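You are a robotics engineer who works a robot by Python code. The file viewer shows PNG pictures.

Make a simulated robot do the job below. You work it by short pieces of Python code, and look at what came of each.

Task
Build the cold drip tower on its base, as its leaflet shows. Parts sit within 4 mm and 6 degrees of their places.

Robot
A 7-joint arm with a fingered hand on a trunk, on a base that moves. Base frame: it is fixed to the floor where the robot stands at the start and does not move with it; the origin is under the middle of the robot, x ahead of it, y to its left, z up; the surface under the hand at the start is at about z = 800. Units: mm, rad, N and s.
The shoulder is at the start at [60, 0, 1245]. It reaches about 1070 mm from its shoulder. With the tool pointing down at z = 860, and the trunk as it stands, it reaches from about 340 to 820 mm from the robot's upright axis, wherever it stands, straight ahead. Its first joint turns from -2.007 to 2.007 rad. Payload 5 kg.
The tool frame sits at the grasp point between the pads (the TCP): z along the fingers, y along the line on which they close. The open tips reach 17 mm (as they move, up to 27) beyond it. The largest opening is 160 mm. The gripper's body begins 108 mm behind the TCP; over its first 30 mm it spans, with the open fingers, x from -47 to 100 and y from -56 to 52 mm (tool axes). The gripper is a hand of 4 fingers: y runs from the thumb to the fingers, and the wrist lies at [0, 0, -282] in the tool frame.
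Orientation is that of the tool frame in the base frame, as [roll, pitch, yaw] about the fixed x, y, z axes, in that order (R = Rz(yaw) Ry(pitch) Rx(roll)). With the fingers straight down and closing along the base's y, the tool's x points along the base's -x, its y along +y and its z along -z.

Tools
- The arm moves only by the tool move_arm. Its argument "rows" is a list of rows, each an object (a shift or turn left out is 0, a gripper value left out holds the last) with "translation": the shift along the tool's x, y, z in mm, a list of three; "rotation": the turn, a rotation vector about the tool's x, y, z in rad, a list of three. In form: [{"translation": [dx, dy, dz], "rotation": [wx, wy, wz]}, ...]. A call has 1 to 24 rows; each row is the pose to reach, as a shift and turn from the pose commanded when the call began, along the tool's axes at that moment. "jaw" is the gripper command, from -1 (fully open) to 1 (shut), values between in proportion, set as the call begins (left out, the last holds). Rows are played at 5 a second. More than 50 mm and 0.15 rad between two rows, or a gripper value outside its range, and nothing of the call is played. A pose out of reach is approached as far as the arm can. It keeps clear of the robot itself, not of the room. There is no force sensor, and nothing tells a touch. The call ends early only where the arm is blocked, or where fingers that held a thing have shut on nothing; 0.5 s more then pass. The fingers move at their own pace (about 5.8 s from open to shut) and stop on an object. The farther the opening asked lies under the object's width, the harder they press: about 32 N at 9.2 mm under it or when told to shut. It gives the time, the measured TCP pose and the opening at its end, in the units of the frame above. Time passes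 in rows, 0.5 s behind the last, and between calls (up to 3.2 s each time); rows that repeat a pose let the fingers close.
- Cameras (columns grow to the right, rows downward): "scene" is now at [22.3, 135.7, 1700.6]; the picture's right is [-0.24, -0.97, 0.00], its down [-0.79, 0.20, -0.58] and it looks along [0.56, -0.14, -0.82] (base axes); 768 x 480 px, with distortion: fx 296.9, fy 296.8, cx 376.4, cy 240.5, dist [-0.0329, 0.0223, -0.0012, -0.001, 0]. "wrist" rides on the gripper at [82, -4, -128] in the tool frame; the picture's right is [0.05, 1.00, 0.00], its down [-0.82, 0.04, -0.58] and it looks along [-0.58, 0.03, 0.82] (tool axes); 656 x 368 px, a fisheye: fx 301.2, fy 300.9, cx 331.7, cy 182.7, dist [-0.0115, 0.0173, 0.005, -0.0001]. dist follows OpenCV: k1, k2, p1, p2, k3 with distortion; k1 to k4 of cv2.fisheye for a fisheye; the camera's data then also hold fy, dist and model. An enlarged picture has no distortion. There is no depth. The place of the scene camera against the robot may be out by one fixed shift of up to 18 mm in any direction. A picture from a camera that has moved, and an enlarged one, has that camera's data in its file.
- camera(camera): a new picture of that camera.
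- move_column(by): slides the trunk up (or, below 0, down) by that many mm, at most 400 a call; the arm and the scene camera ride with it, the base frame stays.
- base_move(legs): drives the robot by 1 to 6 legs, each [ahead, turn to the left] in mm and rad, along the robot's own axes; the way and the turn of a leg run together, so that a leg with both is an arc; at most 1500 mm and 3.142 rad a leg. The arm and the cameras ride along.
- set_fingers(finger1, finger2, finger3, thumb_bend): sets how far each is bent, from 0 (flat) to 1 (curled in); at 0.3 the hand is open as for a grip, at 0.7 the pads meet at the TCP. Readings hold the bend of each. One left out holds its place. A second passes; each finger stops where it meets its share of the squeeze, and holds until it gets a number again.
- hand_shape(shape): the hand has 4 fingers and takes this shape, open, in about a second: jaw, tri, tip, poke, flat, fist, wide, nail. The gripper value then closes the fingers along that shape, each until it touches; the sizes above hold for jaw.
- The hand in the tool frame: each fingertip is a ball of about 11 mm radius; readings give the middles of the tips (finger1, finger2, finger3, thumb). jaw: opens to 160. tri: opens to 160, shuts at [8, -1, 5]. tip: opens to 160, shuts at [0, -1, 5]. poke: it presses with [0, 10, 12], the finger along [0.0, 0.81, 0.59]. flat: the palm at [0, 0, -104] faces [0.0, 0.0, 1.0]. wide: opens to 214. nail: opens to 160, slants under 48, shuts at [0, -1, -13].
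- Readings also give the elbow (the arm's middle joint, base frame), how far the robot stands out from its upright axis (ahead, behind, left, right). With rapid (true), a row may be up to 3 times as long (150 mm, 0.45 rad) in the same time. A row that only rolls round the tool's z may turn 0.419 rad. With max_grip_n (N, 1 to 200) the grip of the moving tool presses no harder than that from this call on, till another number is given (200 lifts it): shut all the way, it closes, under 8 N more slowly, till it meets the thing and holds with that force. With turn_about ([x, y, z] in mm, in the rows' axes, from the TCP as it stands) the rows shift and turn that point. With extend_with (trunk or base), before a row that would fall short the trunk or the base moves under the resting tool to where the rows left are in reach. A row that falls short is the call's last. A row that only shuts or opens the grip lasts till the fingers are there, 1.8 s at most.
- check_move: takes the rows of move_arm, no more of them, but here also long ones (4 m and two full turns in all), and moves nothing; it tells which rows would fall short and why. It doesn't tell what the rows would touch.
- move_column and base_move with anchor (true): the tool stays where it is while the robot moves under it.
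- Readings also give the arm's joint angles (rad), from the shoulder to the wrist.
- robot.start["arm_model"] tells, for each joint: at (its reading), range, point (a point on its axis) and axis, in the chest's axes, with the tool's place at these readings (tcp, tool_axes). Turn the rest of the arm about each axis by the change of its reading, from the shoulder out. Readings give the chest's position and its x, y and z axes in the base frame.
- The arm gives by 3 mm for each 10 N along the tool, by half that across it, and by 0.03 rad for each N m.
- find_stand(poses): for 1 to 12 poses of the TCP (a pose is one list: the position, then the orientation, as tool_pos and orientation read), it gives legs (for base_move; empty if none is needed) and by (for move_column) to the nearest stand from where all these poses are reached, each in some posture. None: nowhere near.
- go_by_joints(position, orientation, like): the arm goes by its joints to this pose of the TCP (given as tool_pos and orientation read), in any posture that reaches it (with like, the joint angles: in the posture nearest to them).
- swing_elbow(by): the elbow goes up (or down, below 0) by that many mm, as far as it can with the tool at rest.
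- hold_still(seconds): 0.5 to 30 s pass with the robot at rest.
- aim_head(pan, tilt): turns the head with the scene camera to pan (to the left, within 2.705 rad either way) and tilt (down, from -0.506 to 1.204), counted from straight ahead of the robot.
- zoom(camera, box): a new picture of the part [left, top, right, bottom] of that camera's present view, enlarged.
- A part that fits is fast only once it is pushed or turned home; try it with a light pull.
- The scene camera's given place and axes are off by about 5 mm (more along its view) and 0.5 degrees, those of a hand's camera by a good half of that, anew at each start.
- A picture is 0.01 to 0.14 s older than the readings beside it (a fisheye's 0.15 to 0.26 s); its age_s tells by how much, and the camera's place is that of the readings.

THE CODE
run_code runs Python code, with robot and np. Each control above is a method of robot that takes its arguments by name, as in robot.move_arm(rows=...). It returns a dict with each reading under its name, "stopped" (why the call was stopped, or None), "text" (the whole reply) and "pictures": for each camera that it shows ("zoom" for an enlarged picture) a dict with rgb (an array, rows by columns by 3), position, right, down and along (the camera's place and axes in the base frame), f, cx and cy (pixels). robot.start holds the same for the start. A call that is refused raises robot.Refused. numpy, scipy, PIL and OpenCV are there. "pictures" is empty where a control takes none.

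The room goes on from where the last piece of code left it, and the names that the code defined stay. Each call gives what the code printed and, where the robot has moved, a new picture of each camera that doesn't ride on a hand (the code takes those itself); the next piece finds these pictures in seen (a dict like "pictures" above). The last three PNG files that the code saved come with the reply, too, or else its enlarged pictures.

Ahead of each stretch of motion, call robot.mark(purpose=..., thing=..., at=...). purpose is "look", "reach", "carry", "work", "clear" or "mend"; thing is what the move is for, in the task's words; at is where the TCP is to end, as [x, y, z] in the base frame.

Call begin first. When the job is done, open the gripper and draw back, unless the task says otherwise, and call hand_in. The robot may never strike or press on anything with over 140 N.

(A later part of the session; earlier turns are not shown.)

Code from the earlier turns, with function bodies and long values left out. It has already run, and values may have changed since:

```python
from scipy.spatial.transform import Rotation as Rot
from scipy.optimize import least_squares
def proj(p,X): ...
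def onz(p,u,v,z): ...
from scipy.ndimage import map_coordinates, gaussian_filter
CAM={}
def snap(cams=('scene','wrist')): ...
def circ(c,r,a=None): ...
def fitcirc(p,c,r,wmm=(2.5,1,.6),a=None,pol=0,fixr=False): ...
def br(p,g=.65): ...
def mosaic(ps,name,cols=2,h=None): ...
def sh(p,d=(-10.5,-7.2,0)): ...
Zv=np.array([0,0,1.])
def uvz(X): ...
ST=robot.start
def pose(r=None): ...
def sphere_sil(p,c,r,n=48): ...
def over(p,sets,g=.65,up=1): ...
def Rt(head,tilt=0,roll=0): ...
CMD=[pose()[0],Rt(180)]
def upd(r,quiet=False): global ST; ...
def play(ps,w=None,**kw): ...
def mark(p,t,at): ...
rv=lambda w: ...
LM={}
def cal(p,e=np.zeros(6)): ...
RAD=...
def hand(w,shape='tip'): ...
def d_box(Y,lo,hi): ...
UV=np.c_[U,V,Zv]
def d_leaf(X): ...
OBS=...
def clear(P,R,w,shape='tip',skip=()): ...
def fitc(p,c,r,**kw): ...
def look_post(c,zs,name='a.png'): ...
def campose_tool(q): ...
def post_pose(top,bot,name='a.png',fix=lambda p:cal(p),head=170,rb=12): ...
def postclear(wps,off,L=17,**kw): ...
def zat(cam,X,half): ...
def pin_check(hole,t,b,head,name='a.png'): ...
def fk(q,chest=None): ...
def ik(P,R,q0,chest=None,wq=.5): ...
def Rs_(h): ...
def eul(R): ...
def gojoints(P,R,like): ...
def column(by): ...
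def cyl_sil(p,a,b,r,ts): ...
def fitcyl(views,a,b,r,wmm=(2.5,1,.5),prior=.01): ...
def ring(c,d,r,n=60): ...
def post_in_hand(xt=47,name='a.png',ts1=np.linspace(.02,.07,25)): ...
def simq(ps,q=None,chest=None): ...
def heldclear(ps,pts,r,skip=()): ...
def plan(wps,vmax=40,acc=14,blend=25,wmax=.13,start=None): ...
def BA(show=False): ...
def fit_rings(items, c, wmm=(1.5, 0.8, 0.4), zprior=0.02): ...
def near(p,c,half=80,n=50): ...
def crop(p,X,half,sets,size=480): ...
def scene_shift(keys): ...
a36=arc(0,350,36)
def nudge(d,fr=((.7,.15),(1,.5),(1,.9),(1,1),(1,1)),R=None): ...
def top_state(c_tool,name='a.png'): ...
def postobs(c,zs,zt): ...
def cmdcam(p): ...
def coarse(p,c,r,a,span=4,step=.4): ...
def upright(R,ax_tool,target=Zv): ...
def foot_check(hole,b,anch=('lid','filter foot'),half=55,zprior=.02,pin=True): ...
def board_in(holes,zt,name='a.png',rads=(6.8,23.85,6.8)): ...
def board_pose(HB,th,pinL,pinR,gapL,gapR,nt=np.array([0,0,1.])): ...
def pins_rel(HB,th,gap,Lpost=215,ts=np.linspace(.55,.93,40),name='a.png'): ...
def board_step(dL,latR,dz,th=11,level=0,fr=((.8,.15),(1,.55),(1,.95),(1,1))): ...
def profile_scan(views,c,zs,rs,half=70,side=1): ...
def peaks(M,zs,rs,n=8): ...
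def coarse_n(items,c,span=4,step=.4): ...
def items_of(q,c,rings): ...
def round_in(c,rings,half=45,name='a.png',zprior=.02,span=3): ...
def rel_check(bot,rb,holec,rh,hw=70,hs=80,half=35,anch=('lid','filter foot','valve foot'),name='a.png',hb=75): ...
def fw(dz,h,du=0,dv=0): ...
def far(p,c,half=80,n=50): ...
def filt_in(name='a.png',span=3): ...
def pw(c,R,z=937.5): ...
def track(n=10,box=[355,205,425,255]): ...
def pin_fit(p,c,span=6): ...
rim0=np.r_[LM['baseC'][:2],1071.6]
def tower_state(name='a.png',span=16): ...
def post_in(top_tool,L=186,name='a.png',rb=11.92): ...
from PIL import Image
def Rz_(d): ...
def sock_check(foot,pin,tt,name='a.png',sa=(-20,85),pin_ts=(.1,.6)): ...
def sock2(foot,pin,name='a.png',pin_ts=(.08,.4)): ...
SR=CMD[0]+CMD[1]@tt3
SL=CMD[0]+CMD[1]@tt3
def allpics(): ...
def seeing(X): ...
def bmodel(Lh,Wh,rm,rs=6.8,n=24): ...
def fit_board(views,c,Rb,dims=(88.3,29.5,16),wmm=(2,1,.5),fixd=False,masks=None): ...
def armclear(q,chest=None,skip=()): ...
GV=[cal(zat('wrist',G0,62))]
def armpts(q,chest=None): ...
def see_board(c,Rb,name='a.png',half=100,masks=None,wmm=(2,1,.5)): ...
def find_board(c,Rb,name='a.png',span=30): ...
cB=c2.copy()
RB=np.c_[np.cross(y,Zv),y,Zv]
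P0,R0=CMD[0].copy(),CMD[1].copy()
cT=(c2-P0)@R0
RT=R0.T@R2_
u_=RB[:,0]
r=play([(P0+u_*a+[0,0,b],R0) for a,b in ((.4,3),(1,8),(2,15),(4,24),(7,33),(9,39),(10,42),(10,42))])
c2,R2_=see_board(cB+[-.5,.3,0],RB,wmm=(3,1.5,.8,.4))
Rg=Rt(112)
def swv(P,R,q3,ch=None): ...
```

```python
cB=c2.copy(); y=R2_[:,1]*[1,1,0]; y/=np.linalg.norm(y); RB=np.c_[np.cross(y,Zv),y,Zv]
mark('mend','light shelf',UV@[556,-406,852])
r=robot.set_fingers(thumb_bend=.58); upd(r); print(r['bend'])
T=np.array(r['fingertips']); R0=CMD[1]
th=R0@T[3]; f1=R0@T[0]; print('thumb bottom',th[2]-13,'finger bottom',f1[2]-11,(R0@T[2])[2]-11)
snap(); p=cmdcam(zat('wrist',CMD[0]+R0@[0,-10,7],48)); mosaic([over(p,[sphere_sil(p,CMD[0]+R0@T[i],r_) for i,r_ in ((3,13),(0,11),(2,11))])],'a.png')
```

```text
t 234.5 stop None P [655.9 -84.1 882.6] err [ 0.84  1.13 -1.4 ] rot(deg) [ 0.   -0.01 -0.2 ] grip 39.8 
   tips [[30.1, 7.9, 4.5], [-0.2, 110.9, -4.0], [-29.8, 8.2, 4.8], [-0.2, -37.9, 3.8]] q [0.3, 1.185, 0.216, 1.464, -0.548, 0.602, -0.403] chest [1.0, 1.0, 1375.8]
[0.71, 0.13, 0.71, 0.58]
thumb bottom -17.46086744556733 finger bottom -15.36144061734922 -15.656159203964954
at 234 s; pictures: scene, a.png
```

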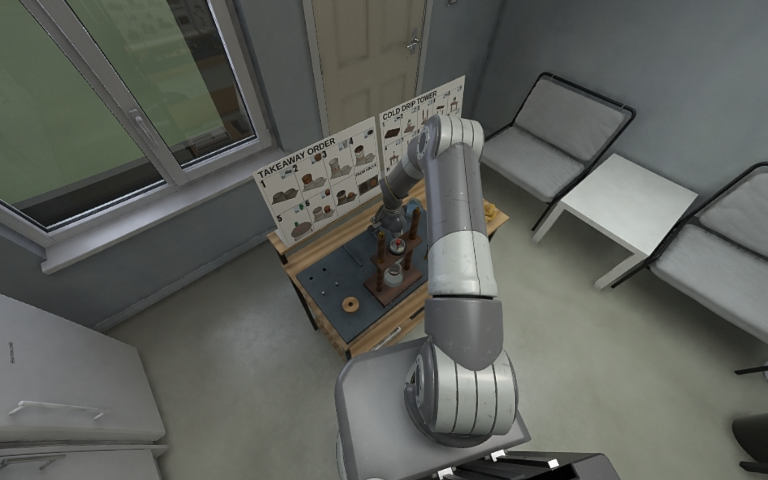

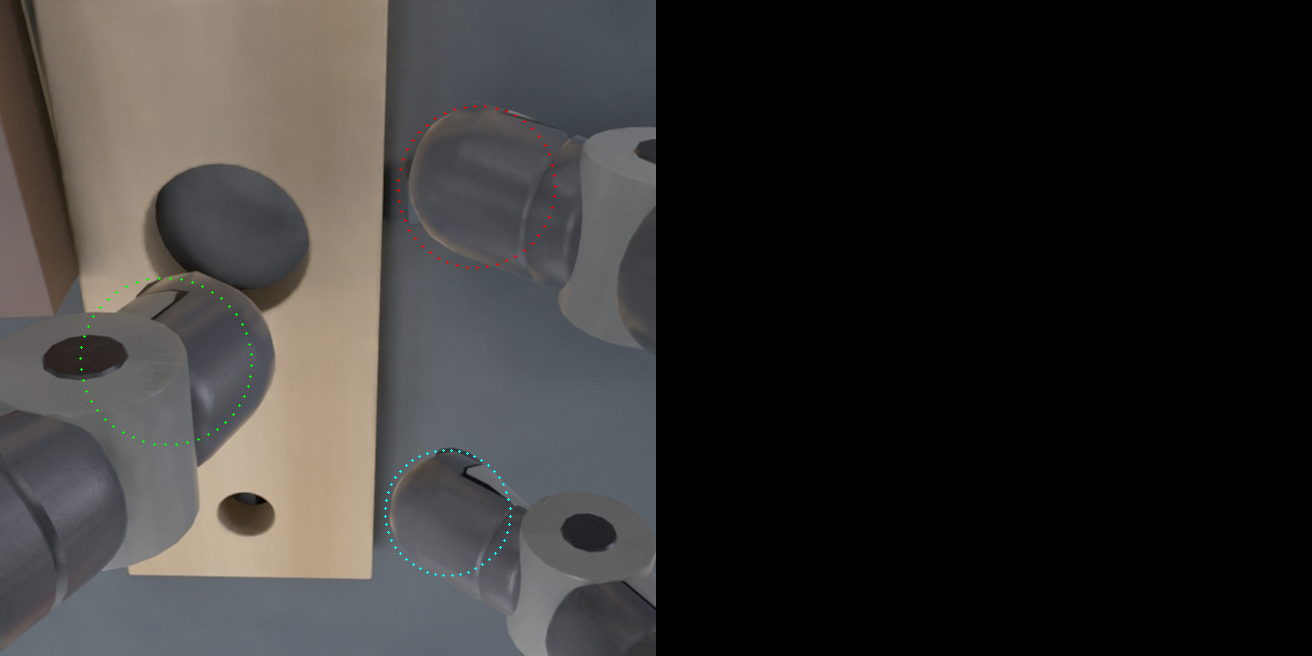

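```python
Rd=Rt(112.2,-6.5,-3.5); Tt=np.array([0,-35.3,4.2]); Tf=np.array([[30.1,9,4.8],[-29.8,9,4.8]])
Pd=cB+RB@[.5,0,0]-Rd@Tt; Pd[2]=827.6+13-(Rd@Tt)[2]
print('finger bottoms',(Pd+Tf@Rd.T)[:,2]-11,'f2',(Pd+Rd@T[1])[2]-11)
Pe=Pd+UV@[-1.2,-50,0]
Q=simq([(Pd,Rd),((Pd+Pe)/2,Rd),(Pe,Rd)]); ca=[armclear(q_[:7]) for q_ in Q]; chd=[clear(p,Rd,46,'jaw',('foam',)) for p in (Pd,(Pd+Pe)/2,Pe)]; print(ca,chd)
print('finger2 to globe',OBS['globe'](np.array([Pe+Rd@T[1],Pe+Rd@[0,90,-45]]))-14)
assert min(ca)[0]>18 and min(chd)[0]>5
ps=plan([(Pd+[0,0,16],Rd),(Pd,Rd)],vmax=9,acc=4,blend=6)[:-1]+plan([(Pe,Rd)],vmax=9,acc=3,start=(Pd,Rd))
r=play(ps)
c2,R2_=see_board(cB+UV@[-1,-46.5,0],RB,wmm=(3,1.5,.8,.4)); print(uvz(c2),np.degrees(np.arctan2(R2_[1,1],R2_[0,1])))
```

```text
finger bottoms [835.11 828.34] f2 846.6347909464489
[(25.2, 'sR'), (34.0, 'sR'), (46.2, 'sR')] [(9.1, 'base'), (13.0, 'base'), (30.2, 'base')]
finger2 to globe [94.51 85.14]
t 238.1 stop None P [ 670.1 -116.9  846.3] err [-7.13 13.37 -0.62] rot(deg) [0.91 0.75 0.77] grip 40.8 
   tips [[30.1, 7.9, 4.5], [-0.2, 110.9, -4.0], [-29.8, 8.2, 4.8], [-0.4, -39.6, 4.1]] q [0.468, 1.36, 0.346, 1.241, -0.534, 0.745, -0.693] chest [-1.3, 2.7, 1375.1]
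board in tool [  3.2  -37.1    8.55] rot [-0.84 -4.86 -0.32] world [ 641.84 -140.24  836.54] 0.24395337001008624
[ 520.69 -400.63  836.54] 111.81696091236374
at 238 s; pictures: scene, a.png
```

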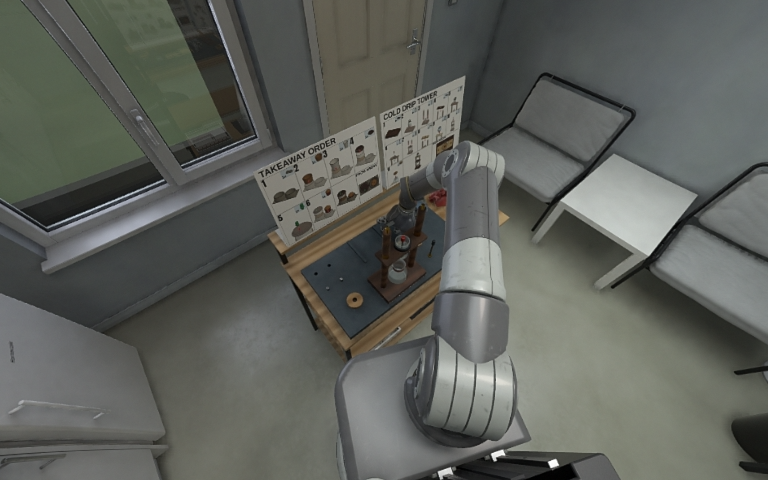

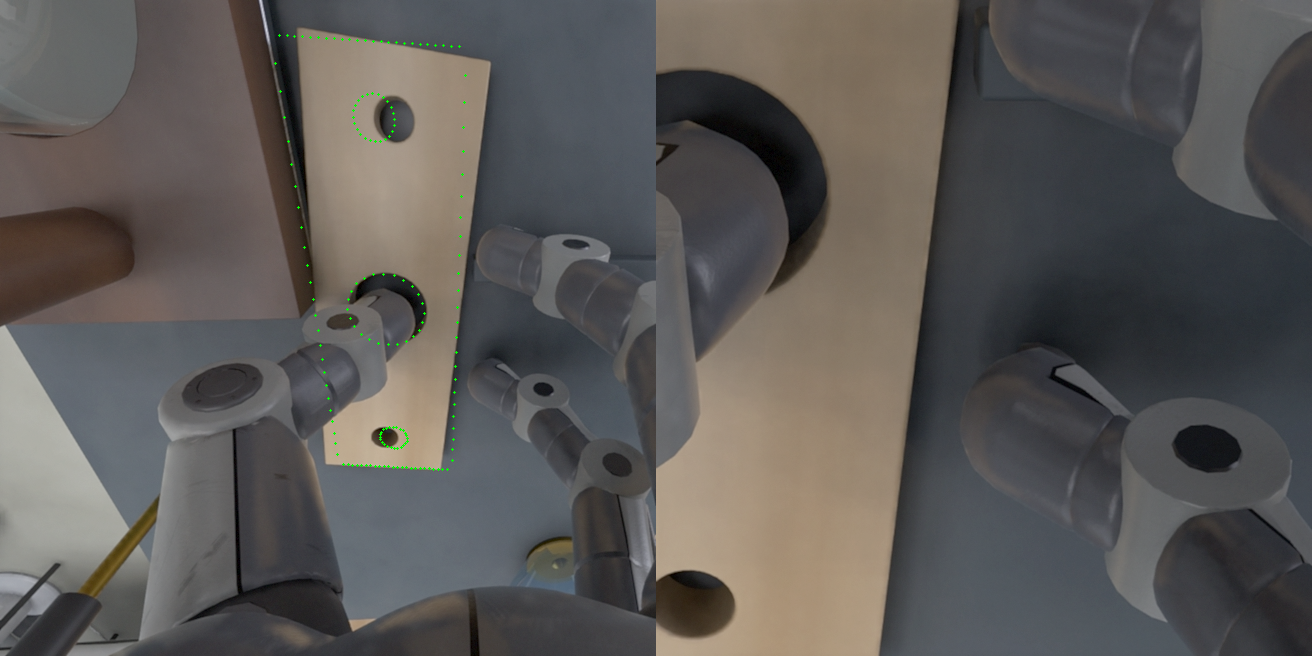

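```python
Pm,Rm=pose(); back=Pm+UV@[0,2.5,0]; back[2]=CMD[0][2]+.5
mark('mend','light shelf',back+[0,0,26])
C=CMD[0].copy()
r=play([(C+(back-C)*.5,Rd),(back,Rd),(back+[0,0,5],Rd),(back+[0,0,14],Rd),(back+[0,0,22],Rd),(back+[0,0,25.8],Rd),(back+[0,0,26],Rd)])
print(r['robot x, y, heading'])
snap(); s=cal(zat('scene',(SL+SR)/2-[0,0,150],260))
mosaic([over(s,[circ(SL,12),circ(SR,12),circ(LM['lid'],31)]),CAM['wrist']],'b.png')
```

```text
t 239.6 stop None P [ 670.1 -115.2  873.4] err [ 1.07 -0.56 -0.02] rot(deg) [ 0.04  0.01 -0.01] grip 42.0 
   tips [[30.4, 8.3, 5.4], [-0.2, 110.9, -4.0], [-29.8, 8.2, 4.8], [-0.4, -39.6, 4.1]] q [0.463, 1.278, 0.333, 1.328, -0.527, 0.714, -0.646] chest [0.4, -0.4, 1374.3]
[2.9, -1.5, -0.007]
at 240 s; pictures: scene, b.png
```

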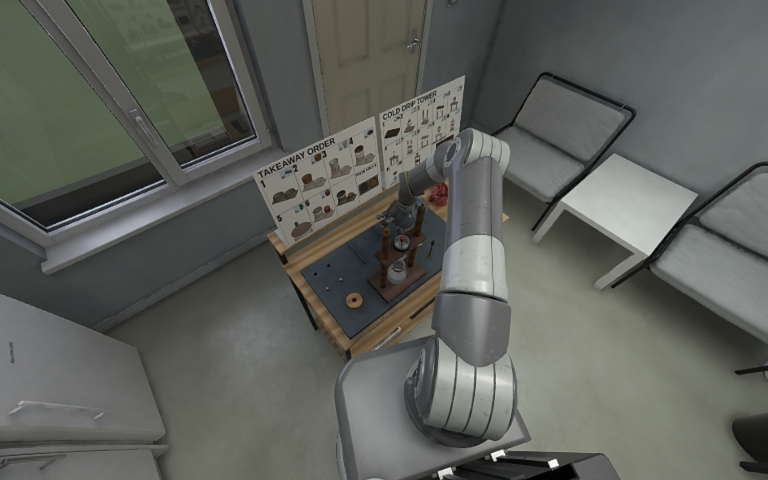

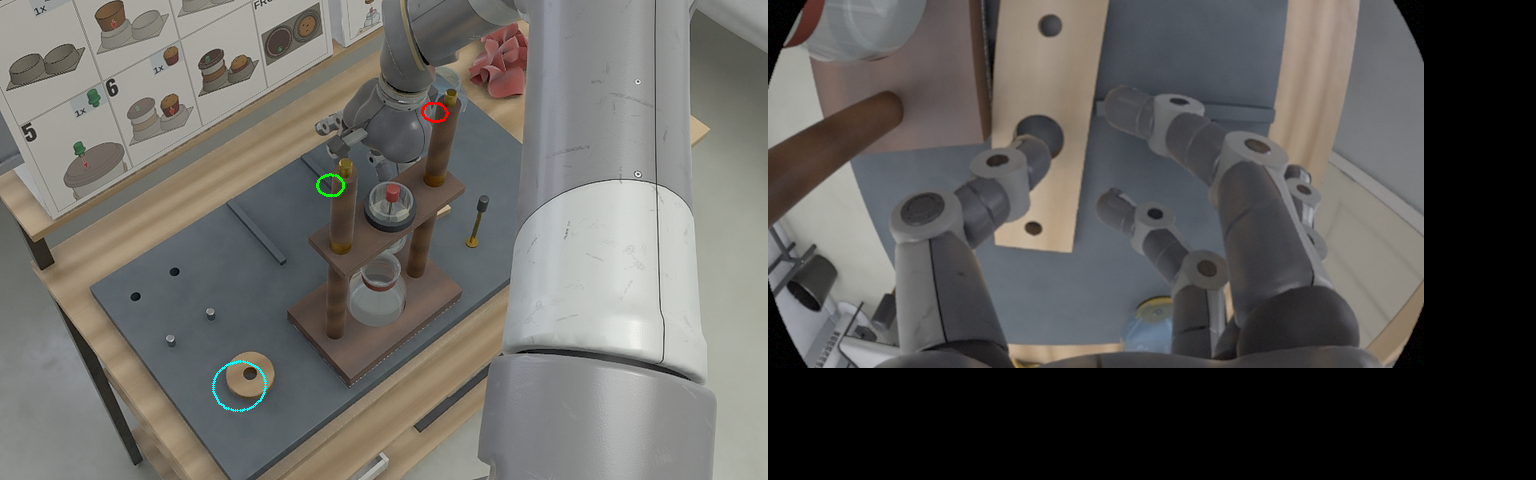

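```python
DS=np.array([-.3,-.4,0]); ims=[]; mv={}
g0=UV@[0,-21,0]
for k,c,r_ in (('lid',LM['lid'],RAD['lid']),('valve foot',LM['valve foot'],RAD['valve foot']),('SL',SL+[0,0,15.5],5.2),('SR',SR+[0,0,15.5],5.2)):
    p=sh(cal(zat('scene',c+g0,25)),DS)
    if k in('SL','SR'): x=pin_fit(p,c+g0,8)
    else: x=fitcirc(p,coarse_n([(p,0,r_,a36)],c+g0,8,.5),r_,wmm=(1,.6,.4))['c']
    mv[k]=x-c; print(k,x,uvz(x-c)); ims.append(crop(p,x,25,[circ(x,r_,a36)],330))
pw_=cmdcam(zat('wrist',UV@[520,-395,835],100))
H=[onz(CAM_ if 0 else pw_,*proj(pw_,UV@[u,v,835])[0],835) for u,v in ((530,-332),(513,-466))]
c2,R2_=find_board(UV@[521,-399,835.3],Rz_(-4)@RB,name='b.png',span=8); print(uvz(c2),np.degrees(np.arctan2(R2_[1,1],R2_[0,1])))
p=sh(cal(zat('scene',rim0+g0-[0,0,60],110)),DS); mosaic(ims,'a.png',cols=4); Image.fromarray(br(p,.7)).save('c.png')
```

```text
lid [457.62  98.43 841.87] [  4.21 -19.59   0.  ]
valve foot [ 578.73 -233.23  824.71] [ -2.28 -18.94   0.  ]
SL [ 481.92  -15.3  1190.29] [  2.11 -20.03   0.  ]
SR [ 540.19 -138.54 1190.07] [ -0.54 -20.01   0.  ]
spacing 133.01777974021203
board in tool [ -5.3  -38.28  35.32] rot [ 1.03 -0.25 -0.15] world [ 636.15 -129.42  835.45] 0.14289170349487715
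[ 520.16 -388.42  835.45] 106.23483309833351
at 240 s; pictures: b.png, a.png, c.png
```

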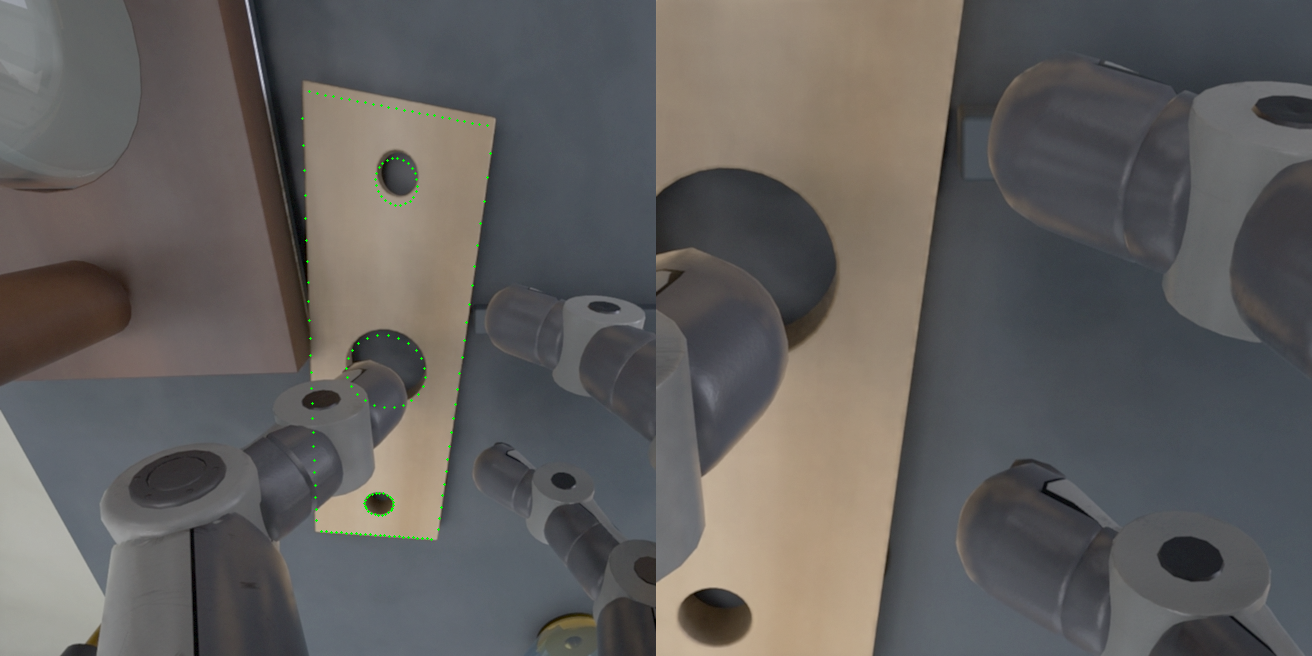

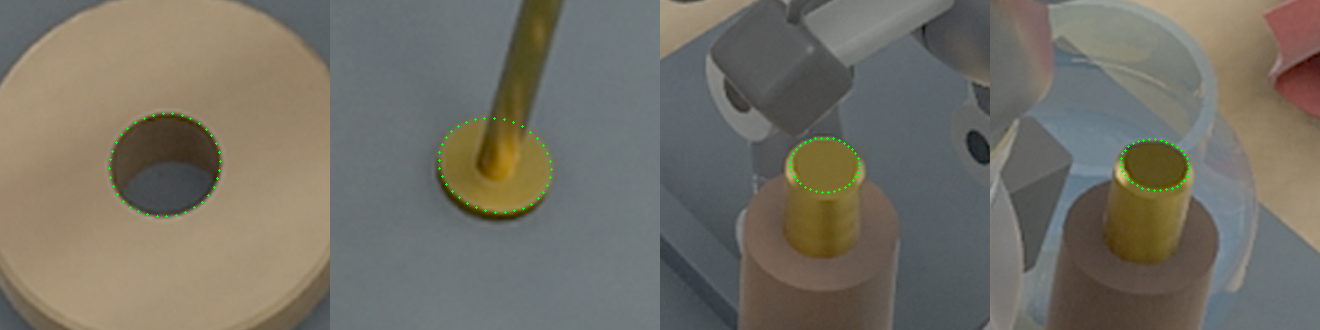

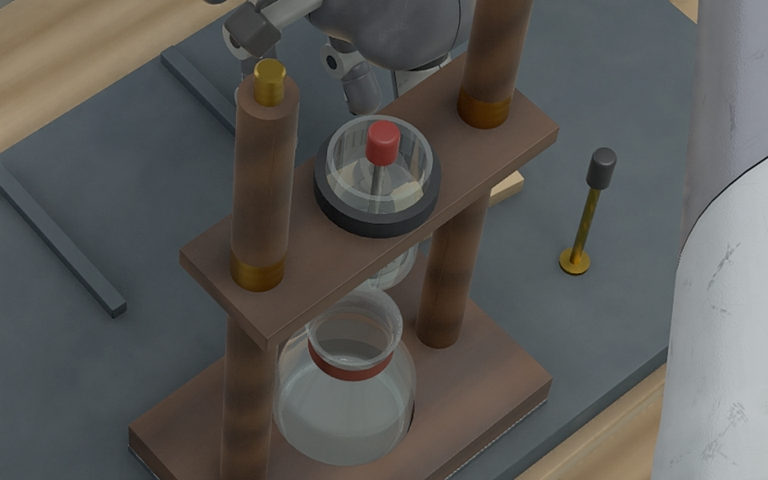

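```python
A_=np.array([LM['lid'],LM['valve foot'],SL,SR])[:,:2]; B_=A_+np.array([mv[k][:2] for k in ('lid','valve foot','SL','SR')])
a0,b0=A_.mean(0),B_.mean(0); ang=np.arctan2(np.sum((A_-a0)[:,0]*(B_-b0)[:,1]-(A_-a0)[:,1]*(B_-b0)[:,0]),np.sum((A_-a0)*(B_-b0))); RM=rv(Zv*ang); tM=np.r_[b0,0]-RM@np.r_[a0,0]
print(np.degrees(ang),(np.c_[A_,0*A_[:,0]]@RM.T+tM)[:,:2]-B_)
def mvd(X): return np.array(X,float)@RM.T+tM
OBS['batten']=lambda X:d_box(X@UV,[556.5,-354,800],[681,-344,833.5])
OLD=dict(OBS); LM0=dict(LM)
for k in OLD:
    if k not in('leaf','board'): OBS[k]=(lambda f:(lambda X:f((X-tM)@RM)))(OLD[k])
for k in ('globe top','valve top'): LM[k]=mvd(LM[k])
LM['lid']=LM['lid']+mv['lid']; LM['valve foot']=LM['valve foot']+mv['valve foot']; SL=SL+mv['SL']; SR=SR+mv['SR']
c2,R2_=see_board(c2+R2_[:,1]*2.2,Rz_(-6)@RB,wmm=(2.5,1.5,.8,.4)); print(uvz(c2))
cB=c2.copy(); y=R2_[:,1]*[1,1,0]; y/=np.linalg.norm(y); RB=np.c_[np.cross(y,Zv),y,Zv]; hB=np.degrees(np.arctan2(y[1],y[0])); print(hB,R2_[2])
Rg=Rt(hB,0,-.5)
for e in (24,27,30,33):
    P=cB-y*e; P[2]=842; Q=simq([(P,Rg)]); H=hand(70,'jaw'); X=P+H[:,:3]@Rg.T
    print(e,armclear(Q[-1,:7]),{k:round(float((OBS[k](X.copy())-H[:,3]).min()),1) for k in ('base','batten','postR','valve','shelf1','sR')})
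pb=cmdcam(zat('wrist',mvd(UV@[525,-358,838]),50))
mosaic([over(pb,[mvd(np.array([[556.5,-354,833.3],[556.5,-344.3,833.3],[566,-354,833.3]])@UV.T),mvd(np.array([[u,-362.8,850.9] for u in (450,470,491)])@UV.T)])],'b.png')
```

```text
-1.0576619121460147 [[ 0.14 -0.39]
 [ 0.18 -0.5 ]
 [-0.23  0.44]
 [-0.09  0.45]]
board in tool [ -2.5  -38.03  34.57] rot [-0.23 -0.33 -0.02] world [ 635.31 -126.86  836.53] 0.00790005456836306
[ 520.49 -385.74  836.53]
106.15300417840483 [ 0.01 -0.    1.  ]
24 (11.2, 'sR') {'base': 0.7, 'batten': 0.3, 'postR': 12.7, 'valve': 54.1, 'shelf1': 17.1, 'sR': 13.8}
27 (12.2, 'sR') {'base': 3.2, 'batten': 3.2, 'postR': 15.2, 'valve': 51.1, 'shelf1': 18.3, 'sR': 16.3}
30 (13.3, 'sR') {'base': 5.7, 'batten': 6.1, 'postR': 17.7, 'valve': 48.2, 'shelf1': 19.5, 'sR': 18.8}
33 (14.5, 'sR') {'base': 8.4, 'batten': 9.1, 'postR': 20.3, 'valve': 45.2, 'shelf1': 20.9, 'sR': 21.4}
at 240 s; pictures: a.png, b.png
```

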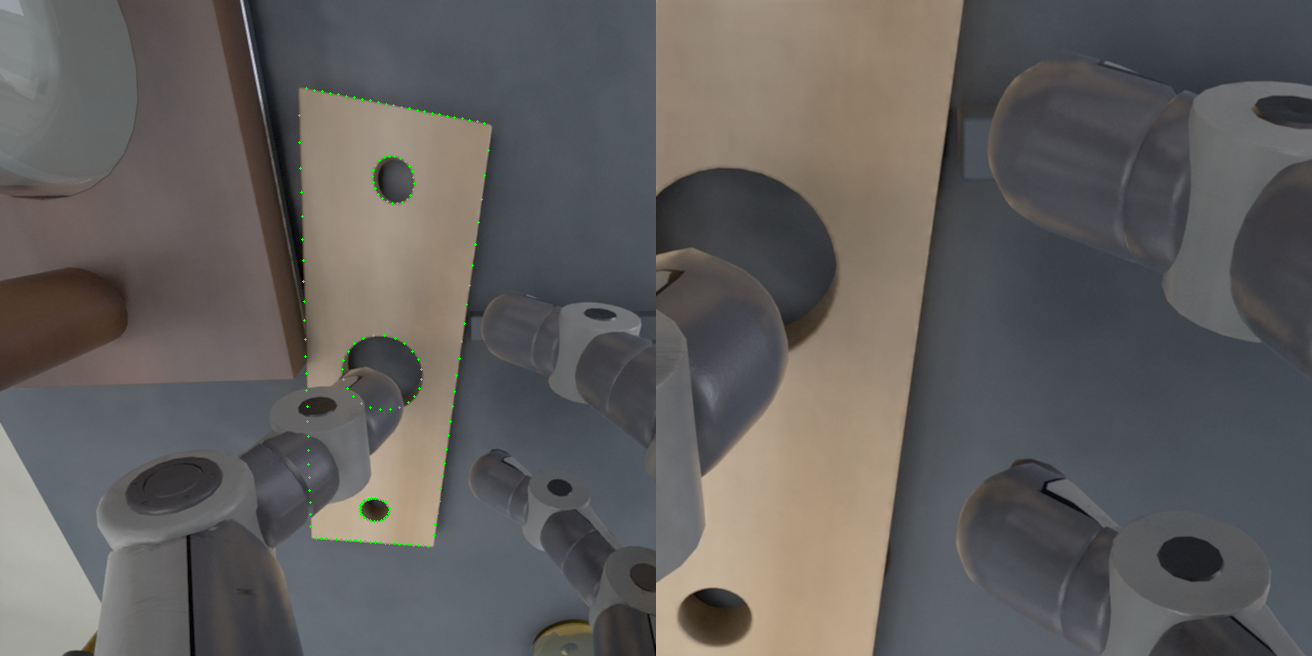

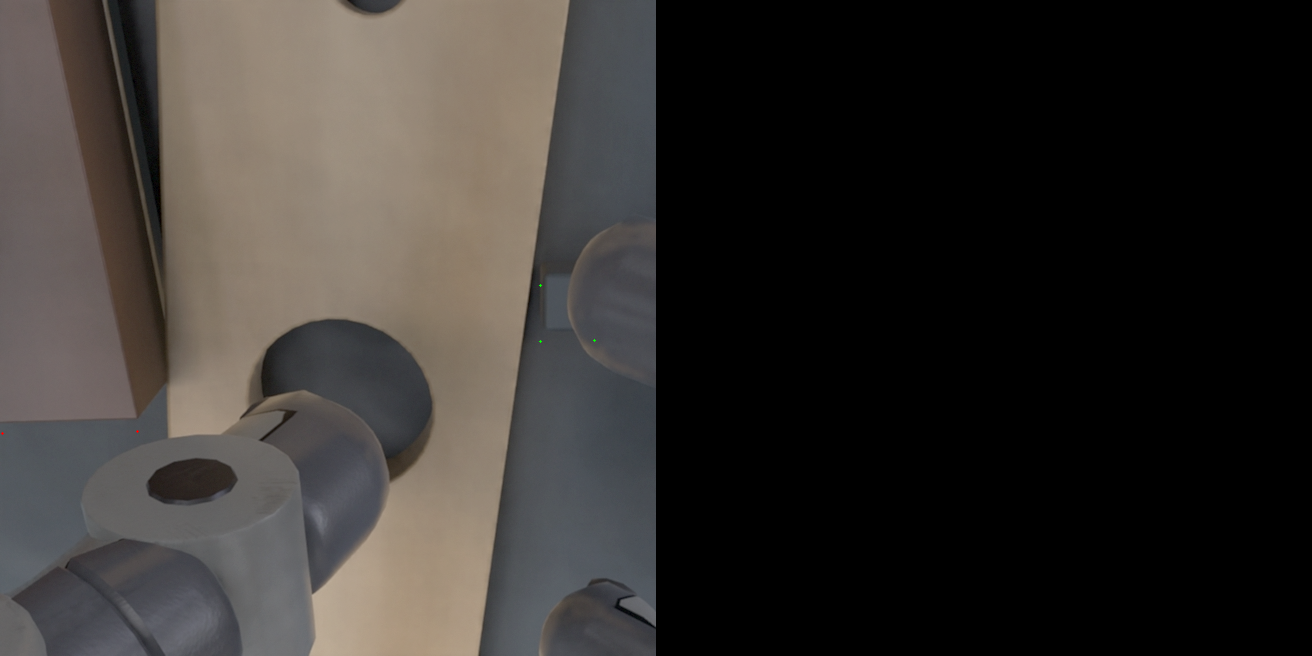

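```python
E_=29; Rg=Rt(hB,0,-.3); Pg=cB-y*E_; Pg[2]=843
P0,R0=CMD[0].copy(),CMD[1].copy(); Ph=Pg+[0,0,22]; n=15; ps=[]; rvv=Rot.from_matrix(Rg@R0.T).as_rotvec()
for i in range(1,n+1):
    t=min(1,i/(n-1)); s_=t*t*(3-2*t); z_=np.clip((t-.5)/.5,0,1); z_=z_*z_*(3-2*z_)
    ps.append((P0+(Ph-P0)*[s_,s_,z_],rv(rvv*s_)@R0))
Q=simq(ps); ca=min(armclear(q_[:7]) for q_ in Q); chd=min(clear(*p,71,'jaw',('foam',)) for p in ps); print(ca,chd)
assert ca[0]>12 and chd[0]>4
mark('reach','light shelf',Pg)
r=play(ps,w=71,max_grip_n=18)
def pins_now():
    out=[]
    for c in (SL,SR):
        c=c+[0,0,15.5]; p=sh(cal(zat('scene',c,25)),DS); out.append(pin_fit(p,c,6)-c)
    print('pins moved',np.round(out,1))
c2,R2_=see_board(cB,RB,wmm=(3,1.5,.8,.4)); pins_now()
```

```text
(23.5, 'sR') (6.7, 'base')
t 242.8 stop None P [ 642.9 -153.5  866. ] err [-0.48  1.21  1.  ] rot(deg) [0.01 0.16 0.07] grip 70.6 
   tips [[30.5, 45.9, 6.1], [0.0, 46.2, 6.4], [-30.4, 46.4, 5.6], [0.2, -48.1, 4.3]] q [0.396, 1.232, 0.197, 1.412, -0.525, 0.618, -0.45] chest [0.5, -0.5, 1374.3]
board in tool [27.86  0.29 30.3 ] rot [-0.36 -0.47  0.08] world [ 636.06 -127.83  834.7 ] 0.0881317278797386
pins moved [[ 0.1 -0.2  0. ]
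 [ 0.  -0.1  0. ]]
at 243 s; pictures: scene, a.png
```

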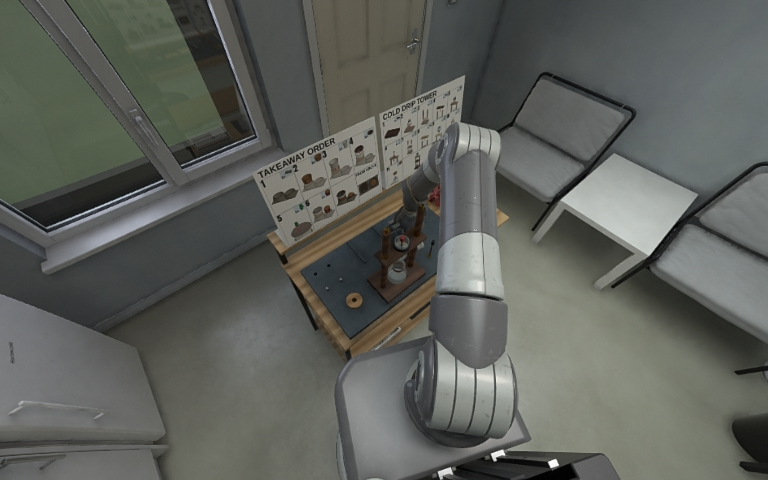

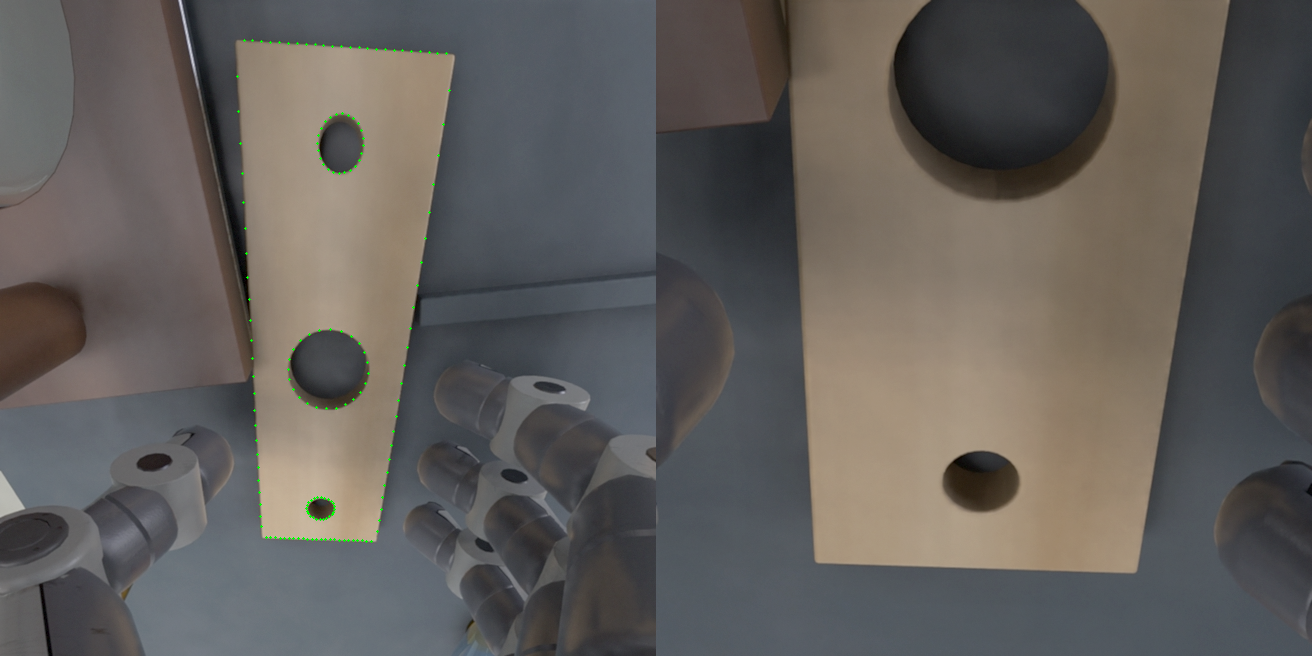

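```python
nudge([0,0,-23.6],fr=((1,.15),(1,.45),(1,.72),(1,.92),(1,.99),(1,1)))
c2,R2_=see_board(c2,RB,wmm=(3,1.5,.8,.4)); pins_now()
```

```text
t 244.0 stop None P [ 643.1 -155.3  842.6] err [-0.28 -0.59  1.2 ] rot(deg) [0.03 0.11 0.07] grip 70.5 
   tips [[30.5, 45.9, 6.1], [0.0, 46.2, 6.4], [-30.4, 46.4, 5.6], [0.2, -48.1, 4.3]] q [0.393, 1.285, 0.19, 1.374, -0.524, 0.599, -0.447] chest [0.2, -0.2, 1374.4]
board in tool [28.73  0.95  7.19] rot [-0.37 -0.48  0.09] world [ 636.33 -126.84  834.21] 0.008384117133622882
pins moved [[0.  0.1 0. ]
 [0.  0.1 0. ]]
at 244 s; pictures: scene, a.png
```

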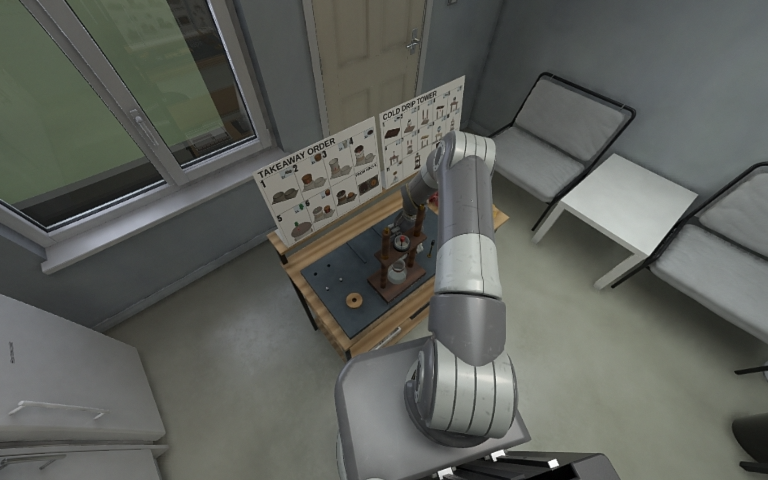

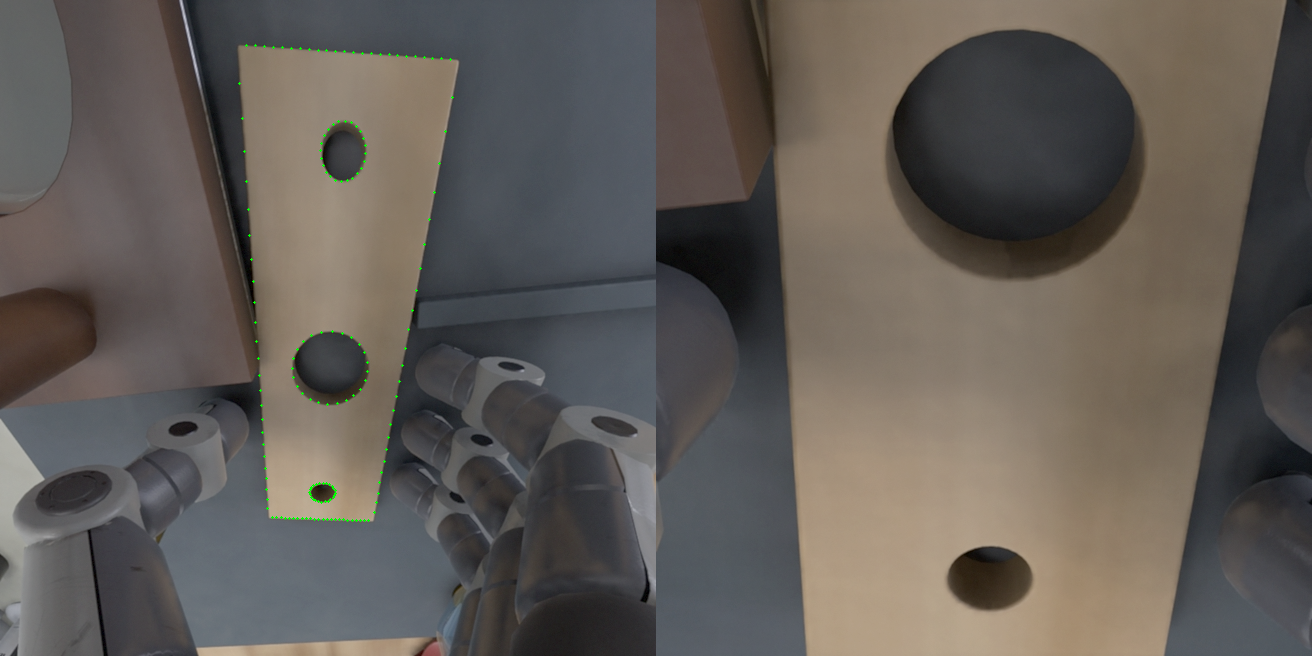

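```python
play([(CMD[0]+Rg@[0,.4,.5],Rg)]*5,w=51,max_grip_n=18)
c2,R2_=see_board(c2,RB,name='b.png',wmm=(3,1.5,.8,.4))
P0,R0=CMD[0].copy(),CMD[1].copy(); cT=(c2-P0)@R0; RT=R0.T@R2_
assert 52<ST['grip_width']<60 and cT[2]<8.6
mark('carry','light shelf',(SL+SR)/2+[12,-26,19])
u_=RB[:,0]
r=play([(P0+u_*a+[0,0,b],R0) for a,b in ((0,3),(.1,7),(.3,12),(1.5,18),(4,25),(7,32),(9,37),(10,39.9),(10,40))])
c2,R2_=see_board(CMD[0]+CMD[1]@cT,CMD[1]@RT,wmm=(3,1.5,.8,.4)); pins_now()
```

```text
t 246.1 stop None P [ 644.7 -153.8  843.6] err [0.94 0.8  2.7 ] rot(deg) [ 0.13 -0.04 -0.04] grip 54.7 
   tips [[29.8, 36.2, 6.3], [0.5, 37.6, 5.7], [-30.5, 37.4, 5.8], [0.0, -39.5, 4.2]] q [0.393, 1.285, 0.192, 1.374, -0.524, 0.595, -0.445] chest [0.3, -0.2, 1374.3]
board in tool [28.98 -0.16  6.59] rot [-0.33 -0.35  0.04] world [ 635.58 -126.8   834.31] 0.09537351957053734
t 248.1 stop None P [ 653.7 -152.1  880.2] err [ 0.33 -0.28 -0.7 ] rot(deg) [ 0.01 -0.02 -0.04] grip 54.6 
   tips [[29.8, 36.2, 6.3], [0.5, 37.6, 5.7], [-29.7, 38.1, 6.2], [0.0, -39.5, 4.2]] q [0.389, 1.211, 0.201, 1.403, -0.522, 0.649, -0.463] chest [0.5, -0.2, 1374.3]
board in tool [28.93 -0.37  7.22] rot [-0.38 -0.53  0.05] world [ 645.   -124.13  873.68] 0.02732793707071579
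pins moved [[-0.1 -0.   0. ]
 [ 0.  -0.   0. ]]
at 248 s; pictures: scene, b.png, a.png
```

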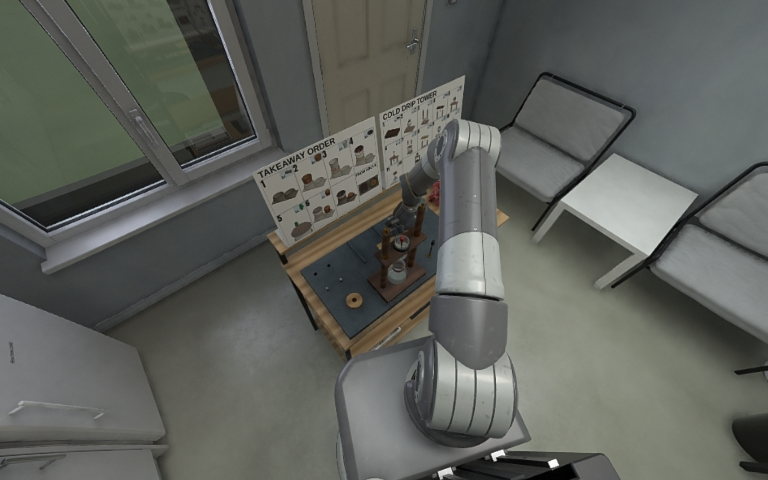

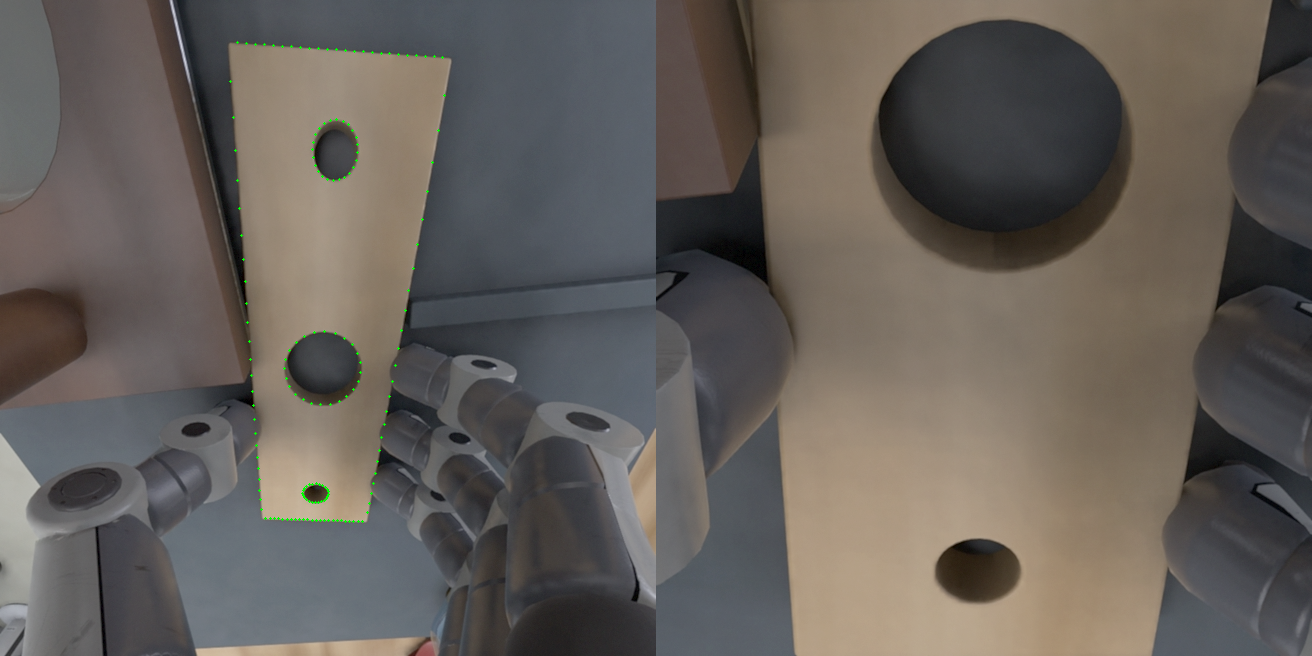

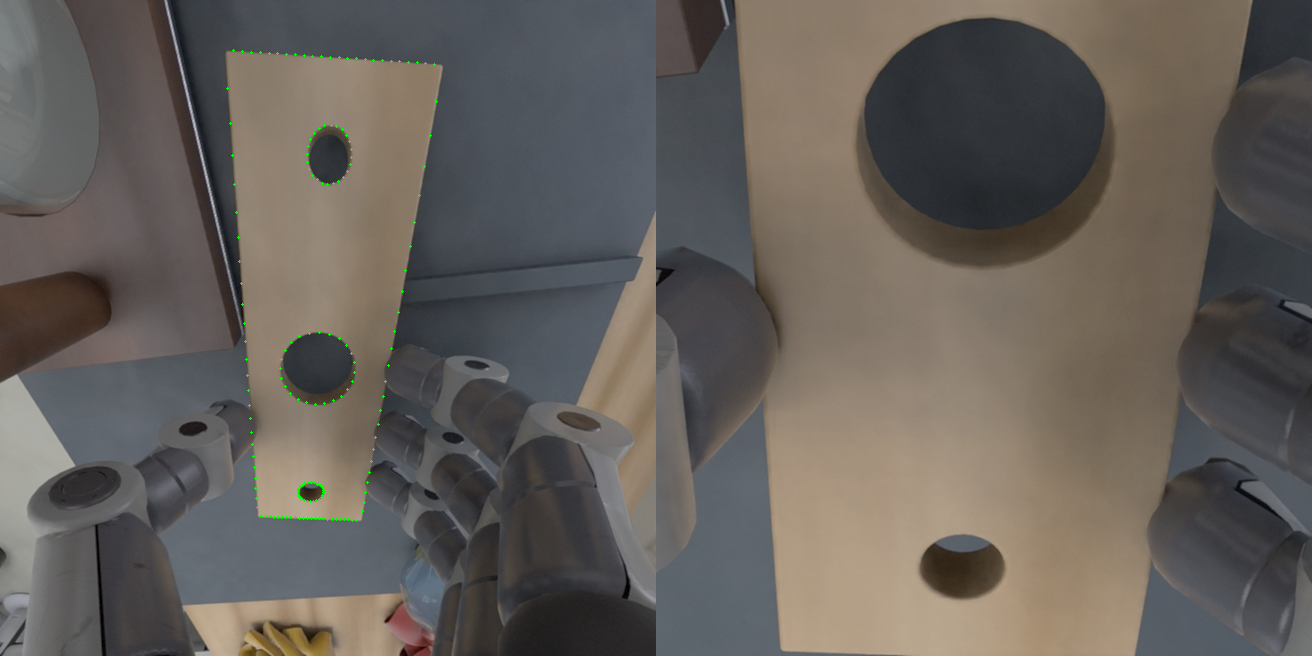

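```python
P0,R0=CMD[0].copy(),CMD[1].copy(); cT=(c2-P0)@R0; RT=R0.T@R2_; print(cT,RT)
GV.append(cal(zat('wrist',LM['globe top']-[0,0,40],62)))
# thickness from the middle hole's lower rim
p=cmdcam(zat('wrist',c2,24)); a=far(p,c2,60); im=gaussian_filter(np.sqrt(p['rgb'].astype(float)+4),(1.2,1.2,0))[...,0]; sc=[]
ths=np.arange(8,14,.2)
for th in ths:
    v=[map_coordinates(im,proj(p,circ(c2-[0,0,th],15.8+d,a))[:,::-1].T,order=1) for d in (-.3,.3)]; sc.append(abs((v[0]-v[1]).mean()))
TH=ths[np.argmax(sc)]; print('thickness',TH)
HB=np.array([cT+RT[:,1]*68.3,cT,cT-RT[:,1]*68.3]); nt=-RT[:,2]
tL,tR=SL+[0,0,15.5],SR+[0,0,15.7]
Ph,Rh=board_pose(HB,TH,tL,tR,7,10,nt); print(Ph,Rh)
wps=[(UV@[566,-405,950],Rz_(4)@R0),(UV@[566,-345,1150],Rh),(UV@[540,-328,1250],Rh),(Ph+[0,0,36],Rh),(Ph,Rh)]
ps=plan(wps,vmax=32,acc=7,blend=40); Q=simq(ps)
bp=np.array([cT+RT@[a,b,-6] for a in (-24,0,24) for b in np.linspace(-82,82,15)])
print(len(ps),heldclear(ps[:-5],bp,6,('foam',)),min(clear(*p,55,'jaw',('foam',)) for p in ps),min(armclear(q_[:7]) for q_ in Q),Q[-1].round(2))
```

```text
[28.93 -0.37  7.22] [[ 0.    1.    0.01]
 [ 1.   -0.   -0.01]
 [-0.01  0.01 -1.  ]]
thickness 10.59999999999999
[ 523.71 -102.74 1216.87] [[-0.43  0.9  -0.01]
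 [ 0.9   0.43 -0.01]
 [-0.01 -0.01 -1.  ]]
23 (21.1, 'base') (13.0, 'shelf1') (38.4, 'sR') [ 0.5   0.33  0.34  1.99 -0.43  1.   -0.78  0.  ]
at 248 s; pictures: 896_zoom.png, 897_zoom.png
```

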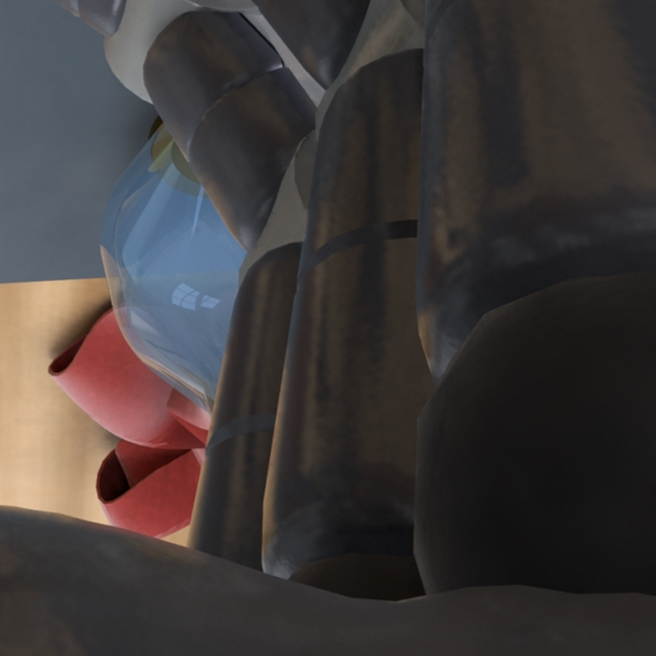

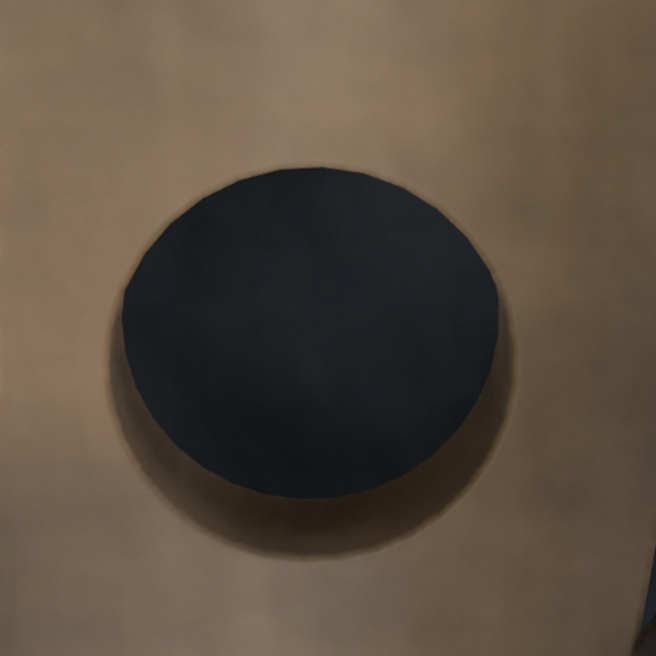

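```python
GV.pop()
nt=-R0.T@Zv; ax=RT[:,1]-nt*(RT[:,1]@nt); ax/=np.linalg.norm(ax); HB=np.array([cT+ax*68.3,cT,cT-ax*68.3])
Ph,Rh=board_pose(HB,TH,tL,tR,7,10,nt)
wps=[(UV@[566,-412,920],Rz_(4)@R0),(UV@[566,-345,1150],Rh),(UV@[540,-328,1252],Rh),(Ph+[0,0,36],Rh),(Ph,Rh)]
ps=plan(wps,vmax=32,acc=7,blend=36); Q=simq(ps)
cs=(heldclear(ps[:-4],bp,6,('foam',)),min(clear(*p,55,'jaw',('foam',)) for p in ps),min(armclear(q_[:7]) for q_ in Q)); print(len(ps),cs); assert min(cs)[0]>11
r=play(ps)
c2,R2_=see_board(CMD[0]+CMD[1]@cT,CMD[1]@RT,name='b.png',wmm=(3,1.5,.8,.4))
P,R=CMD; hL=P+R@HB[0]; hR=P+R@HB[2]
w1=cmdcam(zat('wrist',P+R@HB[1],26)); s=sh(cal(zat('scene',(hL+hR)/2-[0,0,30],95)),DS)
mosaic([over(w1,[circ(SR-[0,0,125],12)]),over(s,[circ(hL,6.8),circ(hR,6.8),circ(SL-[0,0,60],12),circ(SR-[0,0,60],12)]),CAM['wrist']],'a.png',cols=2)
```

```text
23 ((21.3, 'base'), (14.0, 'shelf1'), (38.7, 'sR'))
t 252.8 stop None P [ 523.3 -101.1 1217. ] err [-0.27  1.6  -0.23] rot(deg) [-0.25  0.11 -0.24] grip 54.6 
   tips [[29.8, 36.2, 6.3], [0.5, 37.6, 5.7], [-29.7, 38.1, 6.2], [0.0, -39.5, 4.2]] q [0.531, 0.318, 0.37, 2.005, -0.436, 0.969, -0.75] chest [0.6, -0.1, 1374.0]
board in tool [28.93 -0.43  7.31] rot [-0.09 -0.06 -0.02] world [ 510.96  -76.84 1209.29] 0.10574380586958938
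at 253 s; pictures: scene, b.png, a.png
```

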